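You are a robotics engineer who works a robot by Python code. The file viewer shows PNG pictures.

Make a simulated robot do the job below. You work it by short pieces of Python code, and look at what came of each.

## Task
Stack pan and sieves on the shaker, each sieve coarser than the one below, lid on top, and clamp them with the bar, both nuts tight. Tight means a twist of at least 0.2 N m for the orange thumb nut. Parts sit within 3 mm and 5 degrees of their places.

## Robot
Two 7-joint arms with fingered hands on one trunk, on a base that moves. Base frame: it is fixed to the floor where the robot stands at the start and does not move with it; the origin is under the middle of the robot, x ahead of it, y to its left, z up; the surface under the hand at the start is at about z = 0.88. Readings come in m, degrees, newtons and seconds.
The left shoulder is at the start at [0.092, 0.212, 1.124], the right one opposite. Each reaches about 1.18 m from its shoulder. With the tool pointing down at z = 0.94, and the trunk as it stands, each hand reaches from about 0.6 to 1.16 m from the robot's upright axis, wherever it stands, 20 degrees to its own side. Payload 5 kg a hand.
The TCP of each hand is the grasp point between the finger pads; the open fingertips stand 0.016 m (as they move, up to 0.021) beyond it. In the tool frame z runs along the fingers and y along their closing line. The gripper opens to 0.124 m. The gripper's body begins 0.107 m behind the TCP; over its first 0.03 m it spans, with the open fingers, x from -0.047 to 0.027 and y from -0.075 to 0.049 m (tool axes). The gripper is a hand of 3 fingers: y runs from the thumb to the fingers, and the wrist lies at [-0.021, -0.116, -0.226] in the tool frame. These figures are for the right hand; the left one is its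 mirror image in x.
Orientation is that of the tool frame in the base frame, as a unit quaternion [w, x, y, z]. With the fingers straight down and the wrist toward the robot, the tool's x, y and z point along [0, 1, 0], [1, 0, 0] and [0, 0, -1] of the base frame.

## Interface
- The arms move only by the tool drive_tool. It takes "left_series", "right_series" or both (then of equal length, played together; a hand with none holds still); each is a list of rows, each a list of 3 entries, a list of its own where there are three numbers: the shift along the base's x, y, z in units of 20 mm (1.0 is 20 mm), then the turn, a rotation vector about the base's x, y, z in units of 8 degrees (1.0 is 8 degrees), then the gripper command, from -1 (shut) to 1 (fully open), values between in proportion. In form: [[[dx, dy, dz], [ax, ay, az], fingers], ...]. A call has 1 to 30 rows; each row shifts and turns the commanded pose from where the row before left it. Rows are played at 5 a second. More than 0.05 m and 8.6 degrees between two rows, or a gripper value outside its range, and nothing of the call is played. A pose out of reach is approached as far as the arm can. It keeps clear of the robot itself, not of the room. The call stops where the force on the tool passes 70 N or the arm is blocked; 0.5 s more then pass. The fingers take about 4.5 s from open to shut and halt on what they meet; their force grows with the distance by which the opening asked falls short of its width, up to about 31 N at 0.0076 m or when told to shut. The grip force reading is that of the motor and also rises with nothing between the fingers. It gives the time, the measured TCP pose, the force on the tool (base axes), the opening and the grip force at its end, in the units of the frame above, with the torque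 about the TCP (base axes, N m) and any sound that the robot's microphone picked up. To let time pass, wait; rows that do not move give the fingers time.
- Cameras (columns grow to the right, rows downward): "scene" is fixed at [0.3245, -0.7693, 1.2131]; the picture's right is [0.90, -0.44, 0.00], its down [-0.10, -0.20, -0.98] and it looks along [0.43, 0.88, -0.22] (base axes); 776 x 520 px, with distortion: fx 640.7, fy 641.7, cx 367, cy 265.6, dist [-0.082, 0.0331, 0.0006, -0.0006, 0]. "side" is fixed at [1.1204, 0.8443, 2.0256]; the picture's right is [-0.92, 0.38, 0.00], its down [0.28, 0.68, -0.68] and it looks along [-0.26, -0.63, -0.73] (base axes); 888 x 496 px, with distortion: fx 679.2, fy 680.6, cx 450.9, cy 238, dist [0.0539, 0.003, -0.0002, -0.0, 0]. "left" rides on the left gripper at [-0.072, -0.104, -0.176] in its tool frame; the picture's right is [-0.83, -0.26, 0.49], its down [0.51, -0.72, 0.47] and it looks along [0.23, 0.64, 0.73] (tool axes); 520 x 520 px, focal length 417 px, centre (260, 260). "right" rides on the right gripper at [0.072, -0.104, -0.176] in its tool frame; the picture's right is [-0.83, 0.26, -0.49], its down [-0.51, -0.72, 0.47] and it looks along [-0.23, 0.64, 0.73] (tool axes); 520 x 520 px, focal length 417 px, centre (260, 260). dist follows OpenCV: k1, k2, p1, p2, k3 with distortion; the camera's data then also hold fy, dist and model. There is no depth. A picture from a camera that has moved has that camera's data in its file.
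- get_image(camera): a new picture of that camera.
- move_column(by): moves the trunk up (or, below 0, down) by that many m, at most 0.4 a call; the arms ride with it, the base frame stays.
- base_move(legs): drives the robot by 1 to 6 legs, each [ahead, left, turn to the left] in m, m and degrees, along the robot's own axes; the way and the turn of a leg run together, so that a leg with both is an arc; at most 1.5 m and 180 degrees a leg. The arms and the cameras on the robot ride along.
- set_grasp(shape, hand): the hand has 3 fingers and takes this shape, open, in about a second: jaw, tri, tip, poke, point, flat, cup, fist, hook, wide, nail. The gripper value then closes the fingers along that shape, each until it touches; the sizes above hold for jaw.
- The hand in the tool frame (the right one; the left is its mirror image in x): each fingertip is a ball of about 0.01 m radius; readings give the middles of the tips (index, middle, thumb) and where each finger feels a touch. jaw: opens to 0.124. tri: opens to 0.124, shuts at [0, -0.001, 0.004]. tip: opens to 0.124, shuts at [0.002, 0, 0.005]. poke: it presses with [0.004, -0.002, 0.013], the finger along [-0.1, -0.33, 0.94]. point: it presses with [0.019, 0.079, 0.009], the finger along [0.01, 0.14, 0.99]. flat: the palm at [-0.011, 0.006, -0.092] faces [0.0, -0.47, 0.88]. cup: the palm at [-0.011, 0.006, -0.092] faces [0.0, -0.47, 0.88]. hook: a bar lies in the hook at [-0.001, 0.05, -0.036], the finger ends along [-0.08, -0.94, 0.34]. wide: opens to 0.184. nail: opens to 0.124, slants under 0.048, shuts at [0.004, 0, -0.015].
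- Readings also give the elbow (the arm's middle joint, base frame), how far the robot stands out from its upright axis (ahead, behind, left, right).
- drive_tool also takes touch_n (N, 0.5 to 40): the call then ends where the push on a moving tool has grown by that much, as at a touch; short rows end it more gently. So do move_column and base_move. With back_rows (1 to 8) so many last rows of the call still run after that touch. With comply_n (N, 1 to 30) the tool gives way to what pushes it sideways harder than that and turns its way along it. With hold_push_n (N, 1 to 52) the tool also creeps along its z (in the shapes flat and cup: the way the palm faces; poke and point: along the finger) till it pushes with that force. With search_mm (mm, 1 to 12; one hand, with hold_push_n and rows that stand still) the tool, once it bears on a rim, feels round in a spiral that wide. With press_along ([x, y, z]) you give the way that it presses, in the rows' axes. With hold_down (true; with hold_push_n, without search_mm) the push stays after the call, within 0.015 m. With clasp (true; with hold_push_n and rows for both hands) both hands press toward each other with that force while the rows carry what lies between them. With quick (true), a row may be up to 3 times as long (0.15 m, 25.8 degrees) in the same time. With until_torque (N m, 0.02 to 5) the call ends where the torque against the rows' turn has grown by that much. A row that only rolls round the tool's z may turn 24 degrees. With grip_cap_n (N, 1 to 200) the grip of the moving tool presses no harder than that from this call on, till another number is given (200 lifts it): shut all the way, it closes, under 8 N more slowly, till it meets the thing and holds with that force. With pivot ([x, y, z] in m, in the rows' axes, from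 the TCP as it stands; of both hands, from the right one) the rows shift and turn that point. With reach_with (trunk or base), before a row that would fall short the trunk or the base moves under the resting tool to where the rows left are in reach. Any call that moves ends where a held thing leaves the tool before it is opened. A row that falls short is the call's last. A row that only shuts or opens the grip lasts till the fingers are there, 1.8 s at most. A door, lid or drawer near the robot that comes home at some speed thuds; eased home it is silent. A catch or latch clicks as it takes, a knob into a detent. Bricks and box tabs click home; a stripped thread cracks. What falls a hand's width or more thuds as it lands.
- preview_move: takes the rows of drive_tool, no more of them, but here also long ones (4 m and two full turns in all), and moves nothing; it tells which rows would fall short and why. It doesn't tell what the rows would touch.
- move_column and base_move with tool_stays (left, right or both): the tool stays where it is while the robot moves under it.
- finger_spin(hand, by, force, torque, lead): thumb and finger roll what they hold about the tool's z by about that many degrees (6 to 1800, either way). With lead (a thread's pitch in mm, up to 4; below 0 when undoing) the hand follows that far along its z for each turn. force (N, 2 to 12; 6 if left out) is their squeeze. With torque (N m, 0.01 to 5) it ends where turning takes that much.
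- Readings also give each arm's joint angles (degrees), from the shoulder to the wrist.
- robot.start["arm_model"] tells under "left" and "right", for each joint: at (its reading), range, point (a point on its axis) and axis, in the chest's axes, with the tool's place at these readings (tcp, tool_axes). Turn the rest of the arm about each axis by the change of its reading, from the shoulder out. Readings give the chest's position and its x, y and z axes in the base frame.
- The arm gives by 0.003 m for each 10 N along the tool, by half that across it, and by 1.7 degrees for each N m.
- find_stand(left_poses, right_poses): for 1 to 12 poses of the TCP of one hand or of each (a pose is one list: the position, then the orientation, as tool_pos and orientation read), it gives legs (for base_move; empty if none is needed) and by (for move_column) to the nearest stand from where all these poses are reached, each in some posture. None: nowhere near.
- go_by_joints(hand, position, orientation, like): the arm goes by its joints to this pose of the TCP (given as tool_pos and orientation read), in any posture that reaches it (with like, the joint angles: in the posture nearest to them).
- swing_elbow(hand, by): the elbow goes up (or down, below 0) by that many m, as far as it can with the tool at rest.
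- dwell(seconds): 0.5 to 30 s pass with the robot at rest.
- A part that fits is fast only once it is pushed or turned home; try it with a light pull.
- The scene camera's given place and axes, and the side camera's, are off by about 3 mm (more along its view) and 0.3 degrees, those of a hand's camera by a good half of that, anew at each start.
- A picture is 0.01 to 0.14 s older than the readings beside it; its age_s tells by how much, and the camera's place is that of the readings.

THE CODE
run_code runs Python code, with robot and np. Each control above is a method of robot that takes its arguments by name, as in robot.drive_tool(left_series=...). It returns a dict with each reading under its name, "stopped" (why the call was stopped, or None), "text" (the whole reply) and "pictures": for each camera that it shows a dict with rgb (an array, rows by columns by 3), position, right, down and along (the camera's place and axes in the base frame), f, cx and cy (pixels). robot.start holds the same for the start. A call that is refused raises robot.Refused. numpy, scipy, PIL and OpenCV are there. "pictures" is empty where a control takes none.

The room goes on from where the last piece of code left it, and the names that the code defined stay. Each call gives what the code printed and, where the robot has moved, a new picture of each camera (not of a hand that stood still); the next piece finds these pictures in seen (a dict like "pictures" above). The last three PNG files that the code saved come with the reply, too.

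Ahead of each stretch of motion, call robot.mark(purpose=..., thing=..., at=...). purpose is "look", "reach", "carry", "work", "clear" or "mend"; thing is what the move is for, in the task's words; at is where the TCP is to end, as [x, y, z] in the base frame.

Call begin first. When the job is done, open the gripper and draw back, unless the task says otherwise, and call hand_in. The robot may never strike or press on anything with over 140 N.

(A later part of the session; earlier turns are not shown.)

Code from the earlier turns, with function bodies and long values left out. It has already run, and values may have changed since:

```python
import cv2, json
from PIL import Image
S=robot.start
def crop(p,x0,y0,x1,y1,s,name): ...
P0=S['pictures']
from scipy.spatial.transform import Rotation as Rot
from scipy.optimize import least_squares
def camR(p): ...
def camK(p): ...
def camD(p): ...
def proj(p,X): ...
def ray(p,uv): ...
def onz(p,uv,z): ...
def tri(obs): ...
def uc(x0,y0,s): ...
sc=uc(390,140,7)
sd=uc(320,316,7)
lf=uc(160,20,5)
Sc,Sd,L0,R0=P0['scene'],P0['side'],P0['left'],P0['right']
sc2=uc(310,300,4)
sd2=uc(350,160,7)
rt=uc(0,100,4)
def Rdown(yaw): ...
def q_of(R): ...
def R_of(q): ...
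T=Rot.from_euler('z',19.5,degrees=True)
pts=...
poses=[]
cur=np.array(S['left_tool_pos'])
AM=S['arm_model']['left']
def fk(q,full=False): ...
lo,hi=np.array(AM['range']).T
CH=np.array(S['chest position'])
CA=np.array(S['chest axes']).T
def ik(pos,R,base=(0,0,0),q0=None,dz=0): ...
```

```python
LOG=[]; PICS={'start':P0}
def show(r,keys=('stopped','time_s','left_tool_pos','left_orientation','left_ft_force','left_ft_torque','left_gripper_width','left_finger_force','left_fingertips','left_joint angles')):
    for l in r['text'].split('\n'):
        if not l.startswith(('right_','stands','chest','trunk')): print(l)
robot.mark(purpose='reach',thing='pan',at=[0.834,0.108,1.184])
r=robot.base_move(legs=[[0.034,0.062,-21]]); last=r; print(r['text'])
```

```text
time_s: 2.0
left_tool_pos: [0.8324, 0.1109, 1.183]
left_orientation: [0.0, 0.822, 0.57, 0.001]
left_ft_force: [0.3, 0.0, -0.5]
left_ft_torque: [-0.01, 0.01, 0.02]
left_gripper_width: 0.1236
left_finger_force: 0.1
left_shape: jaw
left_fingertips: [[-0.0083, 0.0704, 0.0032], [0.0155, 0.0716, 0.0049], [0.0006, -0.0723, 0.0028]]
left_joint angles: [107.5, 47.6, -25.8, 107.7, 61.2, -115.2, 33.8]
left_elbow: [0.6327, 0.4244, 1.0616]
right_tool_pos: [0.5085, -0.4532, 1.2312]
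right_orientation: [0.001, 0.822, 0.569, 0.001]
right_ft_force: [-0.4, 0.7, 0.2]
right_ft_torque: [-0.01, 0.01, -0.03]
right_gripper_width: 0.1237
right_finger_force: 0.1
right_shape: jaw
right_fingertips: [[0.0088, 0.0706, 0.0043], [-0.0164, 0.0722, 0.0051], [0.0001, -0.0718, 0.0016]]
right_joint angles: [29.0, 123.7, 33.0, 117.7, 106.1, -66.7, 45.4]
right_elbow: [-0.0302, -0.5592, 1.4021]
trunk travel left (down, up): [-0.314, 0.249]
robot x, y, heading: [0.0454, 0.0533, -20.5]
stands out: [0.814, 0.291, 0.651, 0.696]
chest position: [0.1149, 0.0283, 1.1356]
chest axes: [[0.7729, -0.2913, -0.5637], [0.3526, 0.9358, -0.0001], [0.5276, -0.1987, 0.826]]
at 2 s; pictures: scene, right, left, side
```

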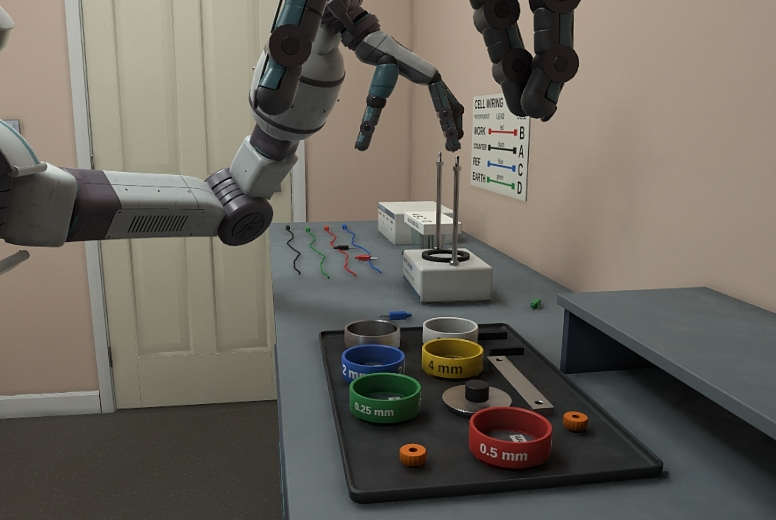

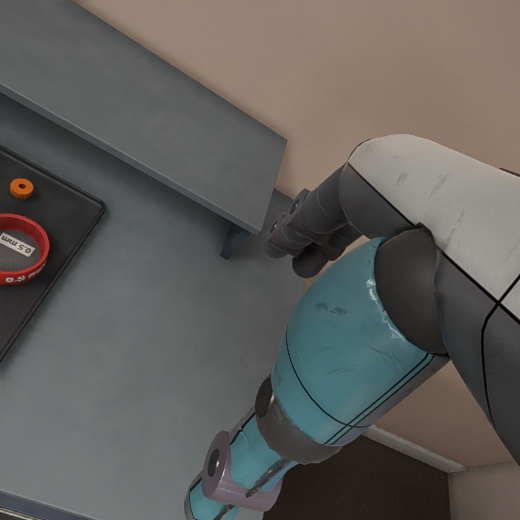

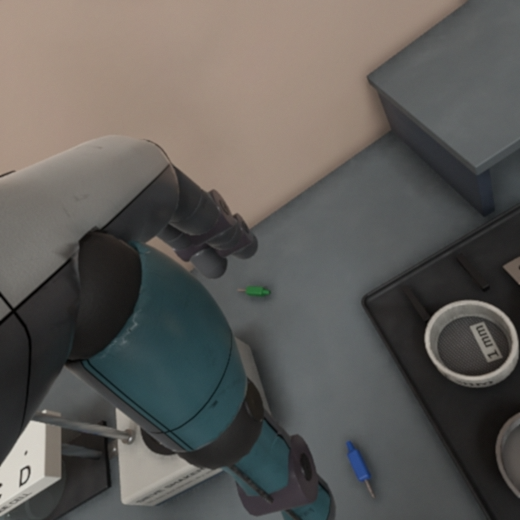

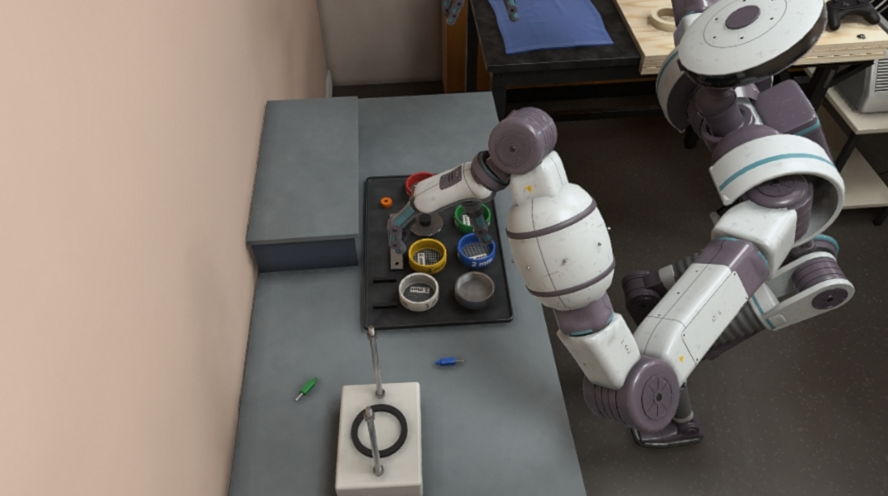

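```python
PICS['b']=dict(seen)
from scipy.ndimage import map_coordinates, gaussian_filter
def circ(c,r,ang,n=None):
    a=np.radians(np.asarray(ang,float)); P=np.c_[r*np.cos(a),r*np.sin(a),0*a]
    if n is not None: P=Rot.from_rotvec([n[0],n[1],0]).apply(P)
    return P+np.asarray(c)
def overlay(p,curves,box,s,name,pts2=None,gain=1.0):
    x0,y0,x1,y1=box
    im=cv2.resize(np.ascontiguousarray(p['rgb'][y0:y1,x0:x1]),None,fx=s,fy=s,interpolation=cv2.INTER_CUBIC)
    if gain!=1: im=(255*(im/255.)**(1/gain)).astype(np.uint8)
    for C in curves:
        uv=(proj(p,C)-[x0,y0])*s-0.5
        for u in uv:
            if np.all(np.abs(u)<5000): cv2.circle(im,(int(round(u[0])),int(round(u[1]))),1,(0,255,255),-1)
    if pts2 is not None:
        for u in (np.array(pts2)-[x0,y0])*s-0.5: cv2.circle(im,(int(round(u[0])),int(round(u[1]))),1,(255,0,255),-1)
    Image.fromarray(im).save(name)
A=np.arange(0,360,6)
for nm,(p,a,b,z) in {'red out':(R0,rt(475,1016),rt(744,1016),.9155),'red in':(R0,rt(492,1016),rt(728,1016),.9155),'lid':(R0,rt(193,785),rt(474,785),.894),'knob':(R0,rt(301,760),rt(397,760),.912),'nut':(R0,rt(304,1302),rt(410,1302),.9),'barw':(R0,rt(548,764),rt(600,717),.8945),'barl':(R0,rt(249,371),rt(600,717),.8945),'hole':(R0,rt(528,708),rt(558,708),.8945),'ring out':(Sd,sd(218,805),sd(612,805),.955),'ring in':(Sd,sd(262,805),sd(560,805),.955),'pan':(Sd,sd2(737,888),sd2(1014,888),.9155)}.items():
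    print(nm,np.linalg.norm(onz(p,a,z)-onz(p,b,z)))
base=(0.0454,0.0533,-20.5); B=Rot.from_euler('z',base[2],degrees=True)
for k,v in list(pts.items())+[('pre',[.73,.038,.99])]:
    q,e=ik(v,Rdown(-19.5),base); el=B.apply(CA@fk(q,True)[2][3]+CH)+[base[0],base[1],0]
    print(k,q,e,'elbow bench frame',T.apply(el))
```

```text
red out 0.08332995841669617
red in 0.07310113752503156
lid 0.08239806313168022
knob 0.02758449847775354
nut 0.027200230620740628
barw 0.026779878785705247
barl 0.16953059055027467
hole 0.010266831705990622
ring out 0.09544717203511212
ring in 0.07219161087989191
pan 0.08280071182444564
pan [118.  66. -80. 132.  56. -80.  69.] 0.0 elbow bench frame [0.3551 0.6941 1.1041]
green [131.  37. -96. 128.  56. -88.  94.] 0.0 elbow bench frame [0.5272 0.5278 1.1661]
red [129.  22. -94. 105.  57. -84.  87.] 0.0 elbow bench frame [0.5797 0.4134 1.1577]
nutA [133.  21. -98. 118.  58. -88. 101.] 0.0 elbow bench frame [0.5787 0.4057 1.1873]
nutB [124.  23. -89.  94.  54. -80.  75.] 0.0 elbow bench frame [0.5785 0.4213 1.121 ]
bar [122.  38. -86. 104.  54. -79.  70.] 0.0 elbow bench frame [0.5249 0.5347 1.1093]
seat [111.  69. -62.  85.  74. -69.  16.] 0.0 elbow bench frame [0.3286 0.7072 1.0929]
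rodR [134.  60. -67.  80.  76. -87.  19.] 0.0 elbow bench frame [0.39   0.6686 1.1817]
rodL [133.  62. -62.  65.  77. -87.   1.] 0.0 elbow bench frame [0.3757 0.6786 1.1776]
pre [126.  65. -78. 131.  65. -85.  67.] 0.0 elbow bench frame [0.3625 0.69   1.1372]
at 2 s; pictures: none, as the robot has not moved
```

```python
def gw(w): return float(np.clip(w/0.062-1,-1,1))
def pose(r=None):
    r=r or last; return np.array(r['left_tool_pos']),R_of(r['left_orientation'])
CMD={'p':pose()[0],'R':pose()[1],'g':1.0}
def mkpath(P,blend):
    P=[np.array(p,float) for p in P]; out=[P[0]]
    for i in range(1,len(P)-1):
        a,b,c=P[i-1],P[i],P[i+1]; bl=blend[i-1] if np.ndim(blend) else blend
        la,lc=np.linalg.norm(a-b),np.linalg.norm(c-b)
        da=min(bl,la*(0.95 if i==1 else .5)); dc=min(bl,lc*(0.95 if i==len(P)-2 else .5))
        s=b+(a-b)/la*da; e=b+(c-b)/lc*dc
        for t in np.linspace(0,1,15): out.append((1-t)**2*s+2*t*(1-t)*b+t*t*e)
    out.append(P[-1]); return np.array(out)
def plan(way,R=None,g=None,step=0.04,blend=0.04,n=None,rot_span=(0,1),g_span=(0,0.7)):
    if np.ndim(way)==1: way=[way]
    path=mkpath([CMD['p']]+list(way),blend)
    s=np.r_[0,np.cumsum(np.linalg.norm(np.diff(path,axis=0),axis=1))]
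    R=R if R is not None else CMD['R']; rv=(R*CMD['R'].inv()).as_rotvec(degrees=True)
    g=CMD['g'] if g is None else g
    n=n or max(2,int(np.ceil(s[-1]/step))+2)
    while True:
        k=np.arange(n)+0.5; m=min(3,n/2); v=np.minimum(1,np.minimum(k,n-k)/m); f=np.r_[0,np.cumsum(v)]/v.sum()
        X=np.array([np.interp(f*s[-1],s,path[:,i]) for i in range(3)]).T
        fr=np.clip((f-rot_span[0])/(rot_span[1]-rot_span[0]),0,1)
        fg=np.clip((np.arange(n+1)/n-g_span[0])/(g_span[1]-g_span[0]),0,1)
        if np.diff(fr).max()*np.linalg.norm(rv)<8.3 and np.linalg.norm(np.diff(X,axis=0),axis=1).max()<0.049: break
        n+=1
    rows=[[((X[i+1]-X[i])/0.02).tolist(),((fr[i+1]-fr[i])*rv/8).tolist(),float(CMD['g']+(g-CMD['g'])*fg[i+1])] for i in range(n)]
    return rows,X[-1],R,g
def run(rows,quiet=False,**kw):
    global last
    r=robot.drive_tool(left_series=rows,**kw); last=r; LOG.append(r)
    for row in rows:
        CMD['p']=CMD['p']+np.array(row[0])*0.02; CMD['R']=Rot.from_rotvec(np.array(row[1])*8.,degrees=True)*CMD['R']
    CMD['g']=rows[-1][2]
    if not quiet: show(r)
    p,R=pose(r); print('cmd',CMD['p'],'meas-cmd mm',((p-CMD['p'])*1000).round(1),'rot',(R*CMD['R'].inv()).as_rotvec(degrees=True).round(2),'stopped',r['stopped'])
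    if r['stopped'] or 'hold_push_n' in kw or 'comply_n' in kw: CMD['p']=p.copy()
    return r
def go(way,R=None,g=None,opts={},quiet=False,**kw):
    rows,_,_,_=plan(way,R,g,**kw); assert len(rows)<=30,len(rows)
    return run(rows,quiet=quiet,**opts)
tgt=[0.729,0.038,0.99]
rows,*_=plan(tgt,Rdown(-19.5),gw(0.102))
print(robot.preview_move(left_series=rows)['text'])
robot.mark(purpose='reach',thing='pan',at=tgt)
r=run(rows)
```

```text
every row is in reach
left fingertips at the last pose, as now bent (base frame): [[0.793, 0.007, 0.987], [0.802, 0.03, 0.986], [0.661, 0.063, 0.989]]
time_s: 3.9
left_tool_pos: [0.729, 0.0402, 0.9911]
left_orientation: [0.001, 0.816, 0.577, 0.002]
left_ft_force: [-0.6, -0.1, -0.2]
left_ft_torque: [0.01, -0.01, -0.04]
left_gripper_width: 0.1017
left_finger_force: 0.1
left_shape: jaw
left_fingertips: [[-0.0088, 0.0617, 0.0052], [0.0147, 0.0605, 0.0058], [0.0003, -0.0619, 0.0029]]
left_joint angles: [95.9, 56.8, -42.5, 130.9, 58.1, -100.2, 57.8]
left_elbow: [0.585, 0.4898, 1.0082]
left joints allow a turn about the tool's z of: [230.0, -120.0]
robot x, y, heading: [0.0455, 0.0534, -20.6]
cmd [0.729 0.038 0.99 ] meas-cmd mm [0.  2.2 1.1] rot [ 0.04 -0.25  0.03] stopped None
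at 4 s; pictures: scene, left, side
```

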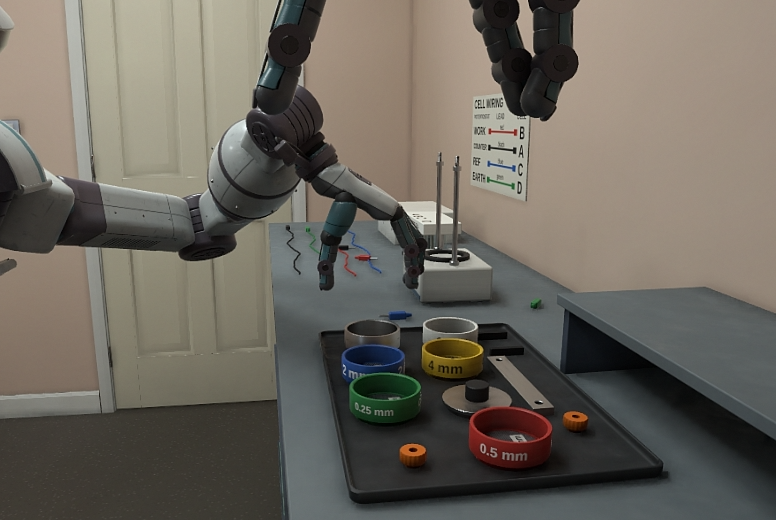

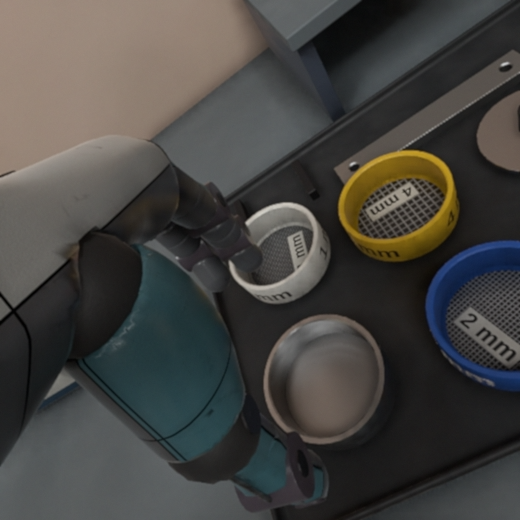

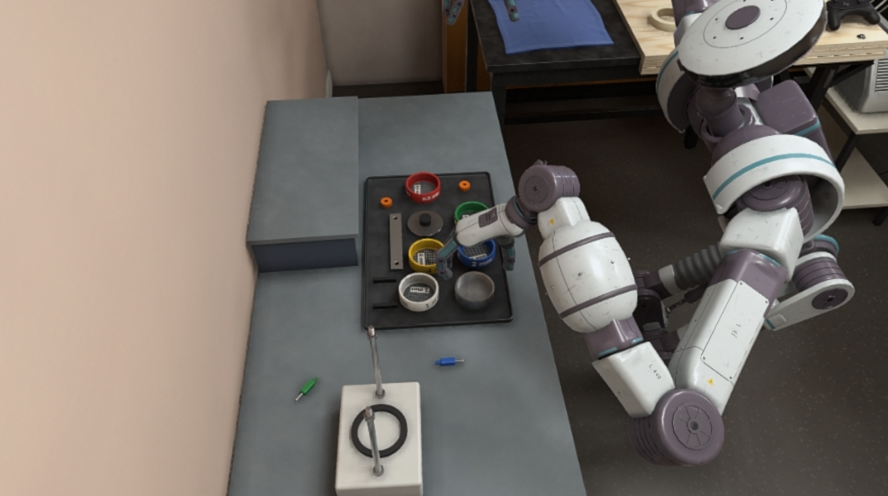

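```python
PICS['pre_pan']=dict(seen)
def adj(p,d):
    # d: translation (camera axes, m), rotation (camera axes, rad)
    q=dict(p); M=camR(p); q['position']=np.array(p['position'])+M.T@d[:3]
    M2=Rot.from_rotvec(d[3:6]).as_matrix()@M; q['right'],q['down'],q['along']=M2; return q
def edges(p,C,C2,w=2.5,thr=6,sig=0.6):
    im=gaussian_filter(p['rgb'].astype(float),(sig,sig,0)); uv=proj(p,C); t=proj(p,C2)-uv
    t/=np.linalg.norm(t,axis=1)[:,None]; n=np.c_[t[:,1],-t[:,0]]
    s=np.arange(-w-0.5,w+0.51,0.1); out=[]
    H,W=im.shape[:2]
    for i,(u,nn,tt) in enumerate(zip(uv,n,t)):
        if not(w+2<u[0]<W-w-2 and w+2<u[1]<H-w-2): continue
        prof=0
        for o in(-1,0,1):
            xy=u+o*tt+s[:,None]*nn-0.5
            prof=prof+np.stack([map_coordinates(im[...,c],[xy[:,1],xy[:,0]],order=1) for c in range(3)],1)/3
        gm=np.linalg.norm(prof[10:]-prof[:-10],axis=1); j=gm.argmax()
        if j<2 or j>len(gm)-3 or gm[j]<thr: continue
        a,b=max(0,j-6),min(len(gm),j+7); ww=np.maximum(gm[a:b]-0.8*gm[j],0)
        out.append((i,u+nn*(s[5:-5][a:b]@ww/ww.sum()),nn,gm[j]))
    return out
def circ_res(p,c,r,E,n=None):
    # pixel distance of edge points E (N,2) to the projected circle
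    nn=cv2.undistortPoints(E.reshape(-1,1,2).astype(float),camK(p),camD(p))[:,0]
    d=np.c_[nn,np.ones(len(nn))]@camR(p); o=np.array(p['position'])-c
    if n is not None:
        Q=Rot.from_rotvec([n[0],n[1],0]).inv(); d=Q.apply(d); o=Q.apply(o)
    X=o+d*(-o[2]/d[:,2])[:,None]; a=np.degrees(np.arctan2(X[:,1],X[:,0]))
    u=proj(p,circ(c,r,a,n)); t=proj(p,circ(c,r,a+0.5,n))-proj(p,circ(c,r,a-0.5,n)); t/=np.linalg.norm(t,axis=1)[:,None]
    return ((E-u)*np.c_[t[:,1],-t[:,0]]).sum(1)
def cedges(p,c,r,ang=None,n=None,**k):
    ang=np.arange(0,360,4.) if ang is None else np.asarray(ang,float)
    e=edges(p,circ(c,r,ang,n),circ(c,r,ang+0.5,n),**k); return np.array([x[1] for x in e]).reshape(-1,2)
RO,RI=0.0415,0.0368
def rimfit(p,c,ro=None,ri=None,rng=0.006,w=1.6):
    ro=ro or RO; ri=ri or RI
    im=gaussian_filter(p['rgb'].astype(float),(.7,.7,0)); gy,gx=np.gradient(im,axis=(0,1)); G=np.sqrt((gx**2+gy**2).sum(2))**0.6
    c=np.array(c,float); best=None; a=np.arange(0,360,5.)
    for dx in np.arange(-rng,rng+1e-6,0.0005):
        for dy in np.arange(-rng,rng+1e-6,0.0005):
            cc=c+[dx,dy,0]; uv=proj(p,np.r_[circ(cc,ro,a),circ(cc,ri,a)])-0.5
            sc_=map_coordinates(G,[uv[:,1],uv[:,0]],order=1).sum()
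            if best is None or sc_>best[0]: best=(sc_,cc)
    c=best[1]
    Eo,Ei=cedges(p,c,ro,w=w),cedges(p,c,ri,w=w)
    f=lambda x:np.r_[circ_res(p,np.r_[x[:2],c[2]],x[2],Eo),circ_res(p,np.r_[x[:2],c[2]],x[3],Ei)]
    s=least_squares(f,np.r_[c[:2],ro,ri],loss='cauchy',f_scale=0.3,x_scale=0.001)
    return s.x,Eo,Ei,np.median(np.abs(s.fun))
OBJ={'pan':[.7301,.0383],'white':[.8397,-.0039],'yellow':[.7874,-.0889],'blue':[.6808,-.0641],'green':[.6481,-.1598],'red':[.7168,-.3028]}
views=[('start','scene',list(OBJ)),('start','side',list(OBJ)),('start','right',['yellow','green','red']),('b','right',['red']),('b','left',['white']),('pre_pan','left',['pan','white','yellow','blue'])]
RIMS=[]
for k,cam,os_ in views:
    for o in os_:
        x,Eo,Ei,m=rimfit(PICS[k][cam],OBJ[o]+[.9157],rng=0.008); print(k,cam,o,x,len(Eo),len(Ei),round(m,2)); RIMS.append((k,cam,o,Eo,Ei))
overlay(PICS['pre_pan']['left'],[],(210,130,520,470),4,'a.png',np.concatenate([np.r_[a[3],a[4]] for a in RIMS if a[0]=='pre_pan']))
```

```text
start scene pan [0.7286 0.039  0.0407 0.0363] 41 90 0.24
start scene white [ 0.8402 -0.      0.0412  0.0366] 69 73 0.22
start scene yellow [ 0.7869 -0.0866  0.0411  0.0367] 60 67 0.17
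start scene blue [ 0.6793 -0.0626  0.0411  0.0367] 60 80 0.17
start scene green [ 0.6467 -0.1587  0.0411  0.0371] 71 76 0.17
start scene red [ 0.716  -0.3002  0.041   0.0372] 83 82 0.2
start side pan [0.731  0.0372 0.0408 0.0403] 89 44 0.09
start side white [ 0.8413 -0.0044  0.0419  0.0362] 66 44 0.04
start side yellow [ 0.7884 -0.0904  0.0416  0.0363] 72 37 0.1
start side blue [ 0.6838 -0.0679  0.0396  0.0388] 72 62 0.22
start side green [ 0.6487 -0.1608  0.0416  0.0357] 47 68 0.11
start side red [ 0.7208 -0.3038  0.0387  0.0384] 75 85 0.18
start right yellow [ 0.7895 -0.0934  0.041   0.0367] 58 60 0.2
start right green [ 0.6498 -0.1652  0.0409  0.0369] 44 44 0.15
start right red [ 0.7189 -0.306   0.0414  0.037 ] 82 90 0.13
b right red [ 0.7197 -0.3065  0.0414  0.037 ] 44 50 0.15
b left white [ 0.8424 -0.0061  0.0417  0.0371] 81 90 0.17
pre_pan left pan [0.7346 0.0351 0.0419 0.0373] 86 23 0.07
pre_pan left white [ 0.8472 -0.0069  0.0421  0.0379] 76 74 0.27
pre_pan left yellow [ 0.7931 -0.0944  0.042   0.0372] 88 65 0.23
pre_pan left blue [ 0.684  -0.0692  0.0418  0.037 ] 49 39 0.18
at 4 s; pictures: a.png
```

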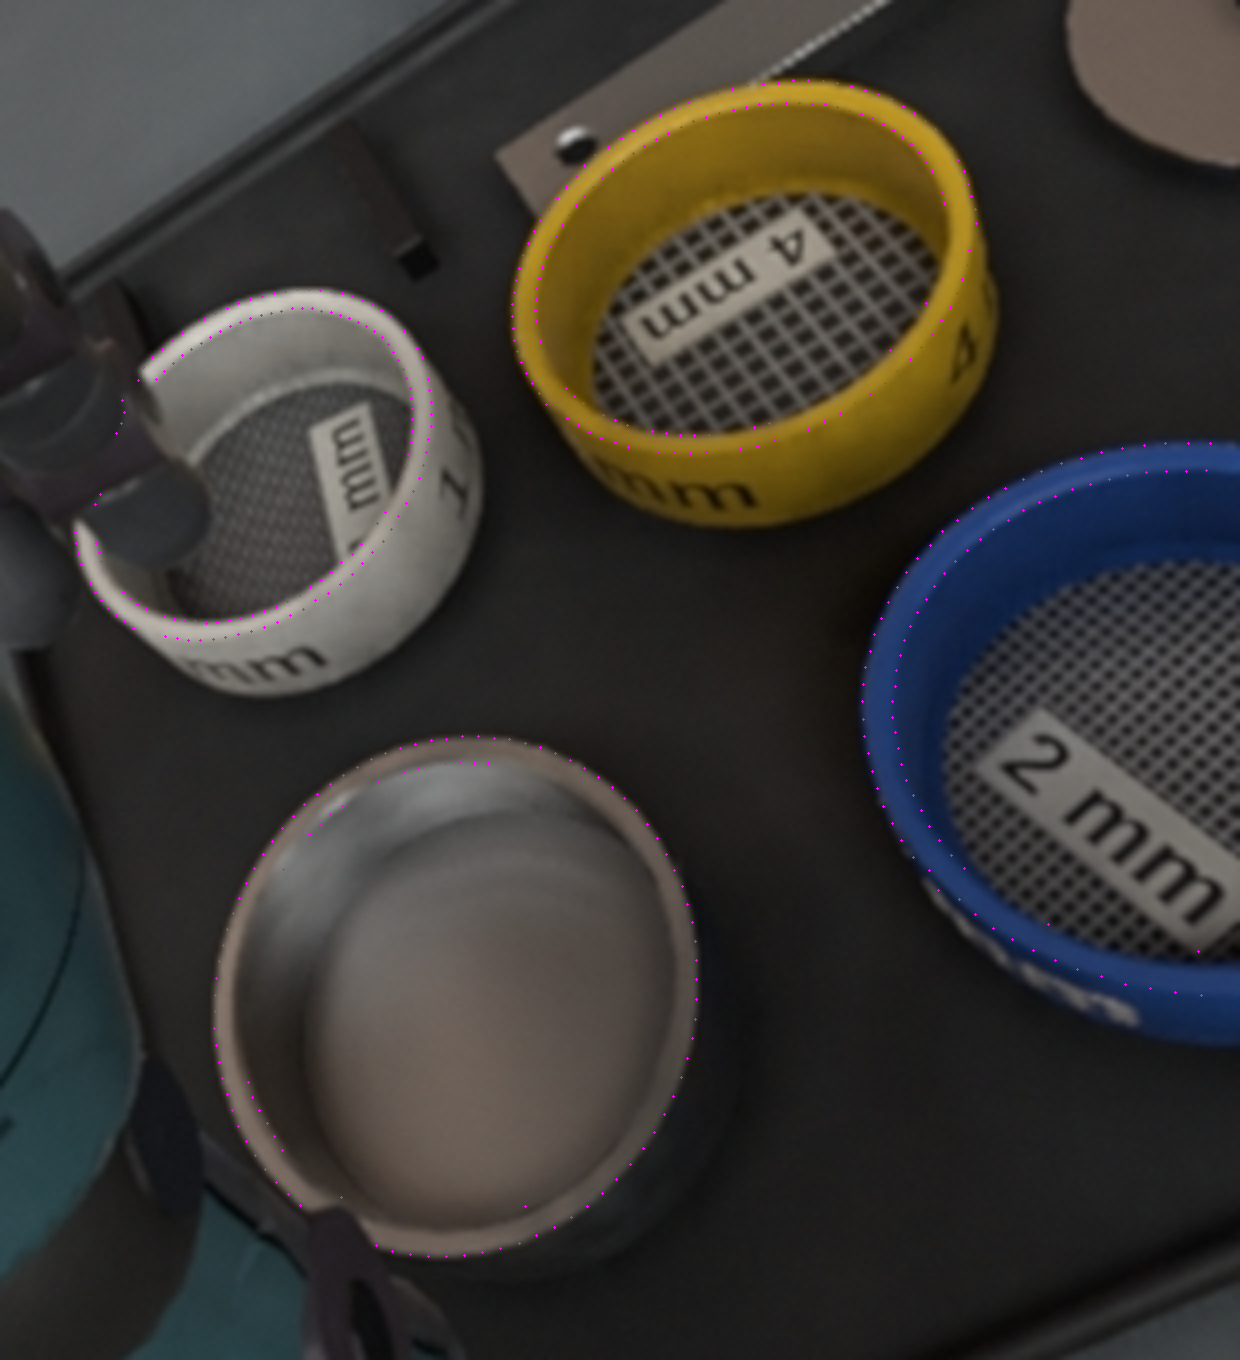

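```python
lp=uc(210,130,4)
PTS={'rodR':[('start','scene',sc(472,112)),('start','side',sd(357,78)),('start','left',lf(692,112))],
'rodL':[('start','scene',sc(349,86)),('start','side',sd(338,648)),('start','left',lf(98,416))],
'baseR':[('start','scene',sc(450,858)),('start','side',sd(419,543)),('start','left',lf(1021,778))],
'baseL':[('start','side',sd(409,1081)),('start','left',lf(541,937))],
'nutA':[('start','scene',sc2(411,598)),('start','side',sd2(802,170)),('start','right',rt(357,1302))],
'nutB':[('start','scene',sc2(1062,465)),('start','side',sd2(254,286)),('start','right',rt(698,775))],
'holeA':[('start','scene',sc2(914,409)),('start','side',sd2(315,404)),('start','right',rt(543,708))],
'holeB':[('start','scene',sc2(757,238)),('start','side',sd2(324,717)),('start','right',rt(249,418)),('pre_pan','left',lp(576,146))],
'knob':[('start','scene',sc2(669,338)),('start','side',sd2(526,402)),('start','right',rt(349,760))]}
CIRC=[]  # (pic,cam,centre-fn,radius-name,E)
for k,cam,o,Eo,Ei in RIMS:
    if cam=='side' and o in('pan','blue','red'): continue
    CIRC.append((k,cam,o,'zr','ro',Eo)); CIRC.append((k,cam,o,'zr','ri',Ei))
V={c:np.zeros(6) for c in('scene','side','left','right')}
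V.update({o:np.array(v) for o,v in OBJ.items()}); V.update(zr=np.array([.9157]),ro=np.array([RO]),ri=np.array([RI]))
def cam(k,c,V_=None):
    V_=V_ or V; p=adj(PICS[k][c],V_[c])
    if ('n',k,c) in V_: p=adj(p,V_[('n',k,c)])
    return p
EXTRA=[]
def ba(verbose=True):
    for n,o in PTS.items():
        if n not in V: V[n]=tri([(cam(k,c),uv) for k,c,uv in o])[0]
    for k,c in set([(a[0],a[1]) for a in CIRC]+[(a[0],a[1]) for o in PTS.values() for a in o]):
        if c in('left','right') and ('n',k,c) not in V: V[('n',k,c)]=np.zeros(6)
    keys=list(V); idx=np.cumsum([0]+[len(V[k]) for k in keys]); x0=np.concatenate([V[k] for k in keys])
    un=lambda x:{k:x[idx[i]:idx[i+1]] for i,k in enumerate(keys)}
    rob=lambda r,s:np.sign(r)*s*np.sqrt(np.log1p((r/s)**2))
    def f(x):
        W=un(x); out=[]; cc={}
        def C(k,c):
            if (k,c) not in cc: cc[k,c]=cam(k,c,W)
            return cc[k,c]
        for c in('scene','side'): out.append(W[c]/np.array([.003,.003,.005]+[np.radians(.3)]*3))
        for c in('left','right'): out.append(W[c]/np.array([.0017,.0017,.0025]+[np.radians(.18)]*3))
        for k in keys:
            if isinstance(k,tuple) and k[0]=='n': out.append(W[k]/np.array([.0004]*3+[np.radians(.06)]*3))
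        for n,o in PTS.items():
            for k,c,uv in o: out.append(rob(proj(C(k,c),W[n])[0]-uv,1.0)/0.4)
        for k,c,o,z,rn,E in CIRC:
            if len(E)>5: out.append(rob(circ_res(C(k,c),np.r_[W[o][:2],W[z]],W[rn][0],E),0.4)/1.0)
        for e in EXTRA: out.append(np.atleast_1d(e(W,C)))
        return np.concatenate(out)
    s=least_squares(f,x0,x_scale=0.001,max_nfev=25); V.update(un(s.x))
    sg=un(np.sqrt(np.diag(np.linalg.pinv(s.jac.T@s.jac))))
    if verbose:
        for k in keys:
            if len(V[k])==6:
                if verbose==2 or not isinstance(k,tuple): print(k,(V[k][:3]*1000).round(1),np.degrees(V[k][3:]).round(2),'+-',(sg[k][:3]*1000).round(1),np.degrees(sg[k][3:]).round(2))
            else: print(k,V[k],'+-',(sg[k]*1000).round(1))
    return s
import time; t=time.time(); s=ba(2); print(time.time()-t,s.cost)
for n,o in PTS.items(): print(n,[(proj(cam(k,c),V[n])[0]-uv).round(1).tolist() for k,c,uv in o])
def tips(r=None):
    r=r or last; p,R=pose(r); return R.apply(np.array(r['left_fingertips']))+p
def ball(p,c,rad):
    d=c-p['position']; d/=np.linalg.norm(d); a=np.cross(d,[0,0,1.]); a/=np.linalg.norm(a); b=np.cross(d,a); t=np.radians(np.arange(0,360,8))
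    return np.r_[[c],c+rad*(np.cos(t)[:,None]*a+np.sin(t)[:,None]*b)]
p=cam('pre_pan','left'); overlay(p,[ball(p,c,.01) for c in tips()],(160,200,360,520),4,'a.png',gain=1.8)
p=cam('pre_pan','scene'); overlay(p,[ball(p,c,.01) for c in tips()],(300,220,440,310),8,'b.png',gain=1.5)
```

```text
scene [ 4.6 -2.  -0.1] [ 0.01  0.03 -0.06] +- [1.7 1.6 2.1] [0.05 0.1  0.07]
side [-1.8 -1.6  2.7] [-0.08 -0.06  0.15] +- [2.3 2.3 3.6] [0.09 0.09 0.14]
left [1.6 1.  0.4] [0.02 0.02 0.13] +- [1.2 1.2 1.5] [0.11 0.12 0.1 ]
right [-0.4 -0.5 -1.9] [ 0.02  0.06 -0.08] +- [1.4 1.3 1.5] [0.13 0.13 0.1 ]
pan [0.7306 0.0342] +- [1.3 1.3]
white [ 0.8404 -0.0066] +- [1.5 1.3]
yellow [ 0.7879 -0.0924] +- [1.4 1.3]
blue [ 0.681  -0.0681] +- [1.3 1.2]
green [ 0.6486 -0.1636] +- [1.2 1.2]
red [ 0.7174 -0.3044] +- [1.4 1.3]
zr [0.9192] +- [1.7]
ro [0.041] +- [0.1]
ri [0.0367] +- [0.1]
rodR [0.9963 0.2186 1.1545] +- [1.7 1.4 1.6]
rodL [1.0425 0.3506 1.1544] +- [1.9 1.6 1.6]
baseR [0.9969 0.2192 0.9557] +- [1.8 1.5 1.8]
baseL [1.0431 0.3507 0.9558] +- [2.  1.7 2. ]
nutA [ 0.6192 -0.2788  0.9028] +- [1.3 1.3 1.8]
nutB [ 0.8146 -0.2966  0.9027] +- [1.6 1.4 1.8]
holeA [ 0.8116 -0.24    0.897 ] +- [1.5 1.4 1.8]
holeB [ 0.8552 -0.1075  0.8973] +- [1.6 1.3 1.8]
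knob [ 0.7525 -0.1985  0.9148] +- [1.4 1.3 1.8]
('n', 'start', 'left') [-0.2  0.  -0.1] [0.01 0.03 0.01] +- [0.4 0.4 0.4] [0.05 0.06 0.06]
('n', 'b', 'right') [-0.2  0.1 -0.1] [0.03 0.04 0.02] +- [0.4 0.4 0.4] [0.05 0.05 0.06]
('n', 'pre_pan', 'left') [ 0.1  0.3 -0. ] [ 0.03 -0.01 -0.02] +- [0.4 0.4 0.4] [0.05 0.05 0.06]
('n', 'b', 'left') [ 0.2 -0.3  0.1] [-0.05 -0.02  0.03] +- [0.4 0.4 0.4] [0.05 0.05 0.06]
('n', 'start', 'right') [ 0.2 -0.2  0. ] [-0.02 -0.04 -0.03] +- [0.4 0.4 0.4] [0.05 0.05 0.06]
29.60595464706421 110.18430967868818
rodR [[-0.2, 0.2], [-0.1, -0.1], [-0.0, -0.1]]
rodL [[-0.0, 0.4], [-0.0, -0.1], [-0.2, -0.1]]
baseR [[0.2, -0.2], [0.1, 0.1], [0.1, 0.1]]
baseL [[-0.2, -0.1], [-0.1, 0.2]]
nutA [[0.2, -0.1], [-0.1, 0.1], [-0.1, 0.2]]
nutB [[0.0, -0.0], [-0.2, -0.0], [-0.1, 0.1]]
holeA [[0.2, -0.1], [0.3, 0.1], [-0.1, 0.1]]
holeB [[-0.1, -0.1], [0.2, 0.5], [0.2, -0.0], [0.1, -0.0]]
knob [[-0.1, 0.1], [-0.0, -0.1], [0.0, -0.1]]
at 4 s; pictures: a.png, b.png
```

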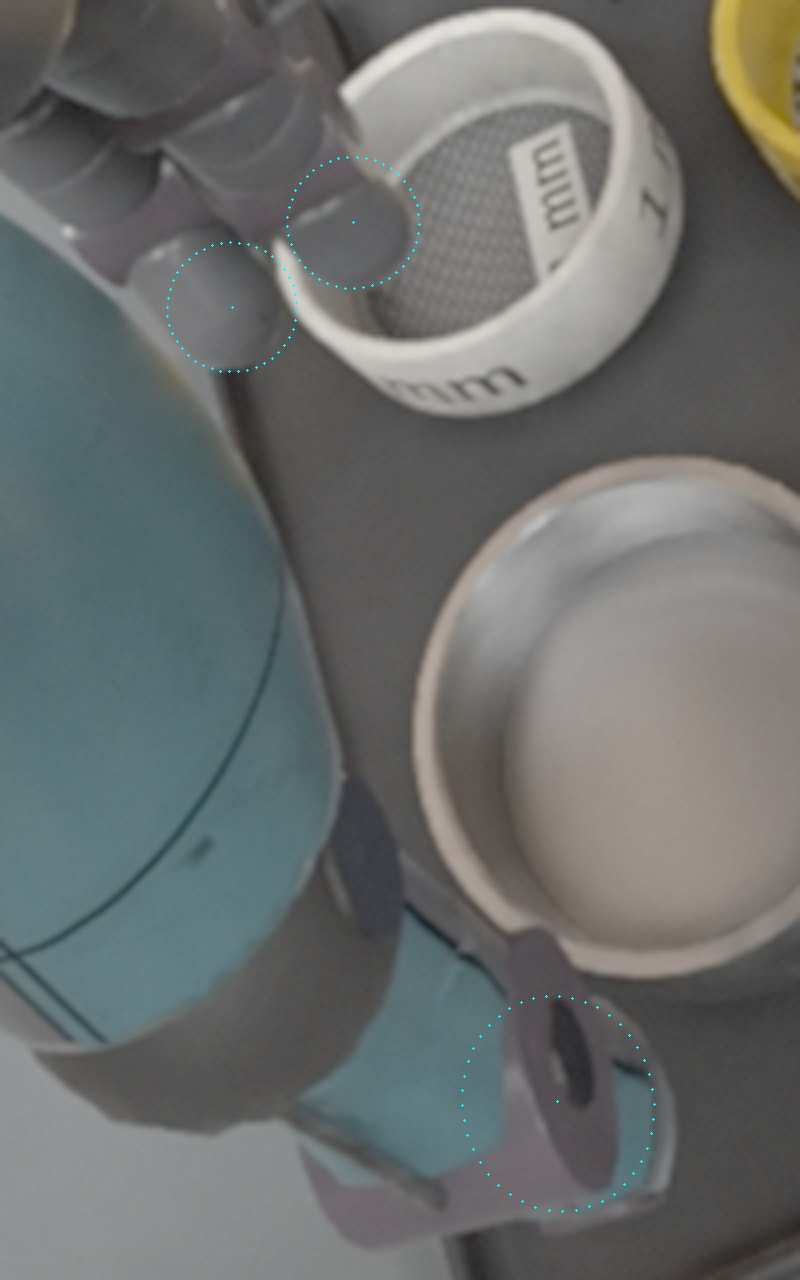

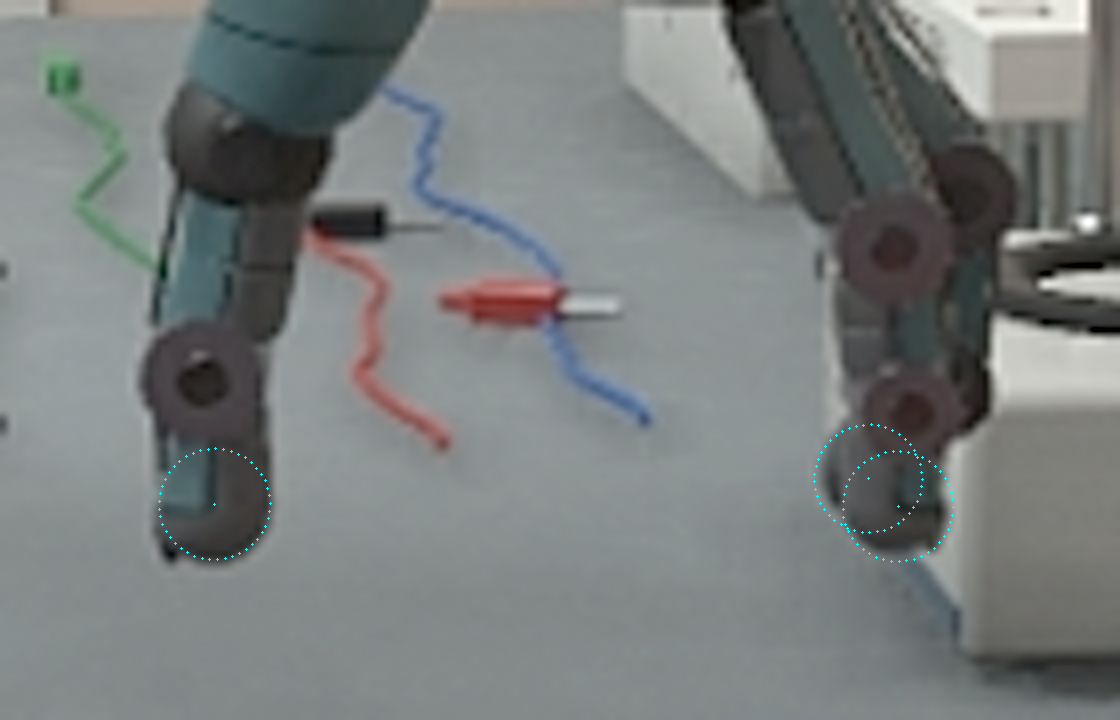

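```python
A=np.arange(0,360,5)
p=cam('start','scene'); c=V['red']; zr=V['zr'][0]
overlay(p,[circ([*c,zr],.041,A),circ([*c,zr-.026],.041,A),circ([*c,zr-.032],.035,A),circ([*V['green'],zr-.026],.041,A),circ([*V['green'],zr-.032],.035,A),circ([*V['knob']],.0135,A),circ([*V['knob'][:2],.897],.041,A),circ(V['nutA'],.0135,A),circ(V['nutA']-[0,0,.012],.0135,A)],(340,365,600,480),6,'a.png',gain=2.2)
overlay(p,[],(340,365,600,480),6,'b.png',gain=2.2)
mid=(V['baseR']+V['baseL']+V['rodR']+V['rodL'])/4; print(mid)
p=cam('start','left'); overlay(p,[circ([*mid[:2],.957],.047,A),circ([*mid[:2],.957],.0367,A),circ([*mid[:2],.951],.0367,A)],(260,140,380,240),10,'c.png',gain=2)
```

```text
[1.0197 0.2848 1.0551]
at 4 s; pictures: a.png, b.png, c.png
```

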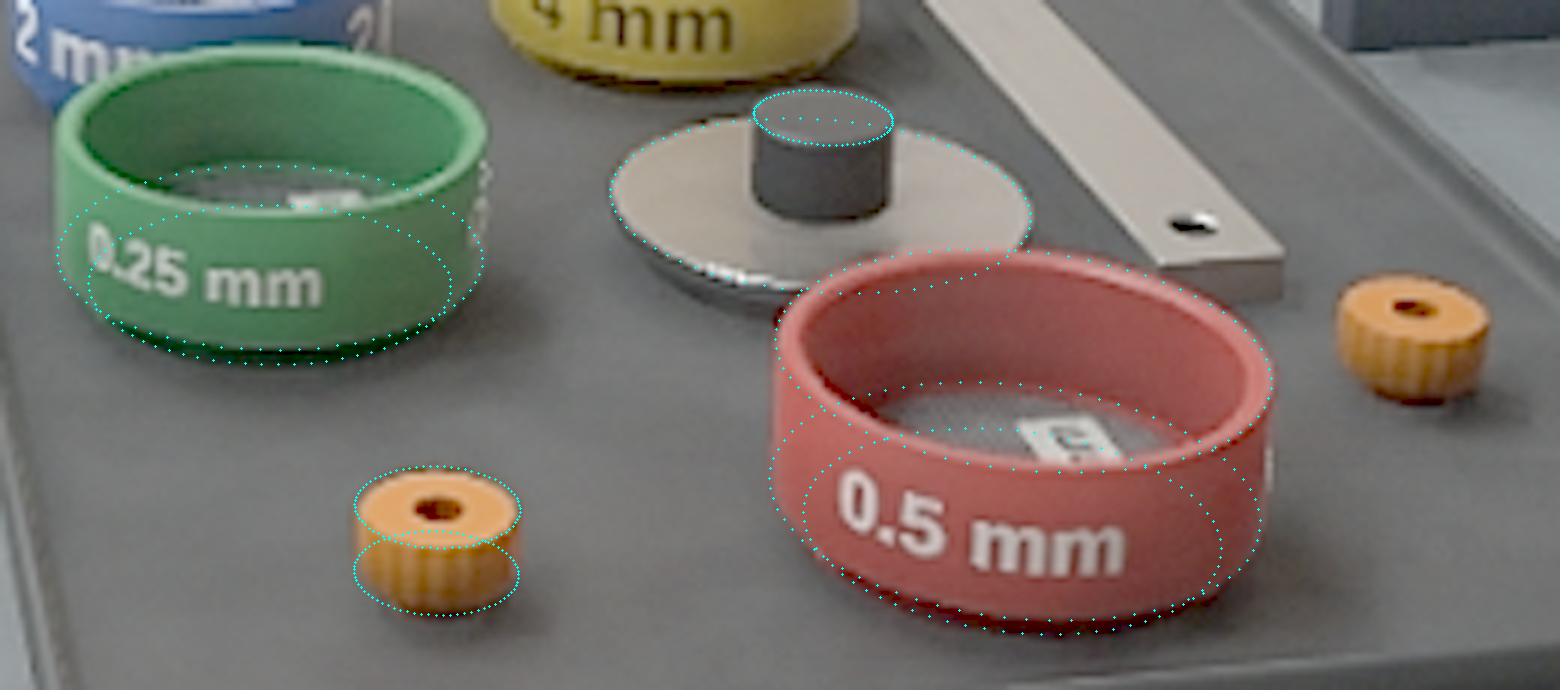

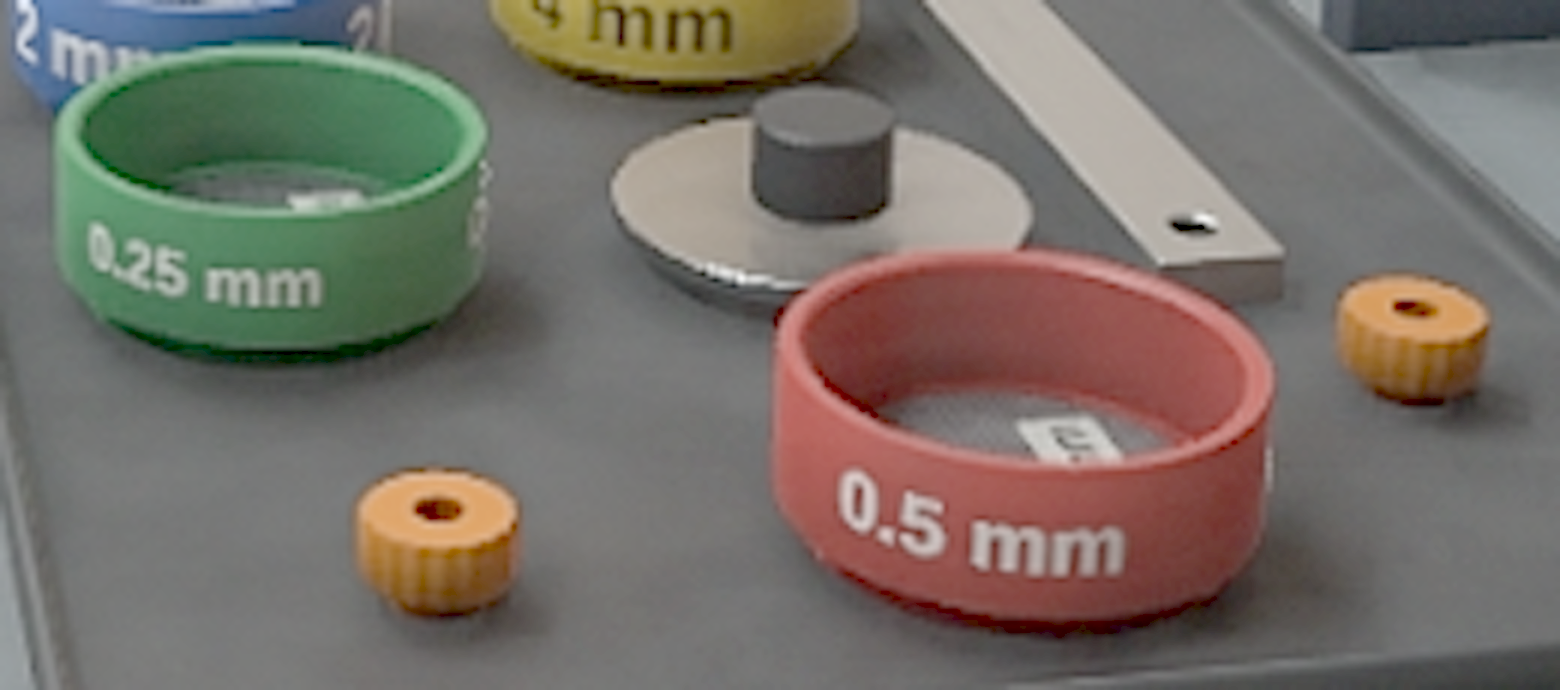

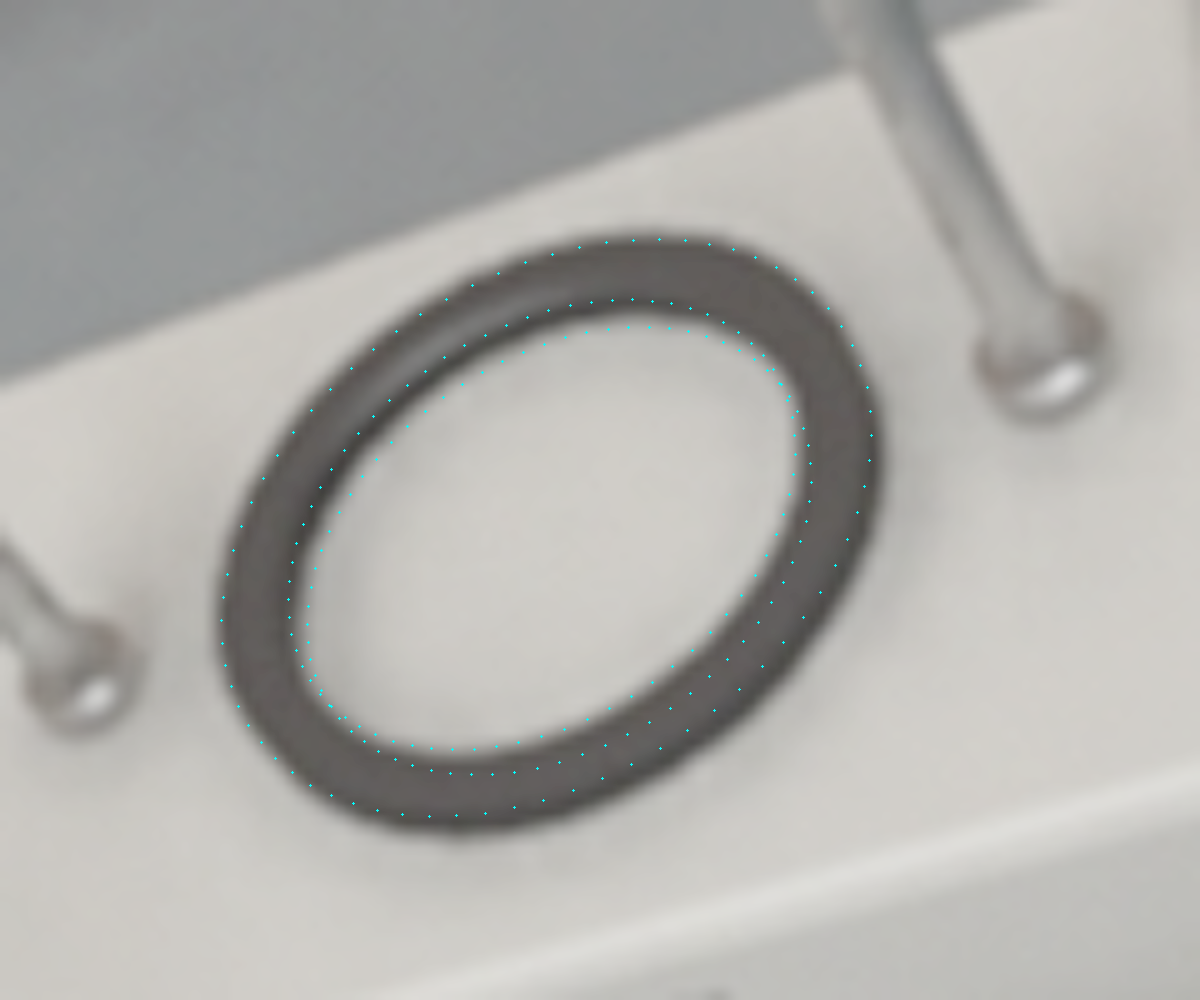

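```python
def sync(rot=False):
    CMD['p']=pose()[0].copy()
    if rot: CMD['R']=pose()[1]
def still(n,g=None): return [[[0,0,0],[0,0,0],CMD['g'] if g is None else g] for _ in range(n)]
Rg=Rdown(-19.5)
tgt=np.r_[V['pan'],0.9115]-Rg.apply([0.001,0,0])
sync()
robot.mark(purpose='reach',thing='pan',at=tgt.tolist())
r=go(tgt,step=0.025)
PICS['at_pan']=r['pictures']; print(r['pictures'].keys())
if np.linalg.norm(r['left_ft_force'])<4 and np.linalg.norm(pose()[0]-tgt)<0.003:
    r=run(still(2,-1),grip_cap_n=15)
```

```text
time_s: 5.6
left_tool_pos: [0.7307, 0.0321, 0.9106]
left_orientation: [0.001, 0.817, 0.576, 0.001]
left_ft_force: [-0.8, -0.6, 0.0]
left_ft_torque: [-0.02, 0.01, 0.01]
left_gripper_width: 0.1019
left_finger_force: 0.1
left_shape: jaw
left_fingertips: [[-0.0088, 0.0617, 0.0052], [0.0154, 0.0604, 0.0047], [0.0, -0.0618, 0.0037]]
left_joint angles: [88.4, 57.9, -46.3, 131.7, 50.2, -93.6, 59.2]
left_elbow: [0.5669, 0.5019, 0.9818]
left joints allow a turn about the tool's z of: [230.0, -100.0]
robot x, y, heading: [0.0455, 0.0534, -20.6]
cmd [0.7302 0.0333 0.9115] meas-cmd mm [ 0.5 -1.2 -0.9] rot [-0.03 -0.16 -0.13] stopped None
dict_keys([])
time_s: 7.6
left_tool_pos: [0.7311, 0.032, 0.9107]
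left_orientation: [0.001, 0.817, 0.576, 0.001]
left_ft_force: [-0.5, -0.5, -0.3]
left_mean force: [-0.13, -0.14, 0.25]
left_ft_torque: [0.01, 0.0, -0.06]
left_gripper_width: 0.073
left_finger_force: 14.9
left_shape: jaw
left_fingertips: [[-0.0075, 0.0461, 0.0052], [0.0161, 0.0467, 0.0049], [0.0, -0.0483, 0.0039]]
left_touch: [[-0.0054, 0.0396, 0.0052], [0.0122, 0.039, 0.0053], [-0.0004, -0.0407, 0.0038]]
left_joint angles: [88.4, 57.9, -46.3, 131.7, 50.2, -93.6, 59.2]
left_elbow: [0.5669, 0.5019, 0.9818]
left joints allow a turn about the tool's z of: [230.0, -100.0]
robot x, y, heading: [0.0455, 0.0534, -20.6]
cmd [0.7302 0.0333 0.9115] meas-cmd mm [ 0.9 -1.3 -0.8] rot [-0.03 -0.16 -0.13] stopped None
at 8 s; pictures: scene, left, side
```

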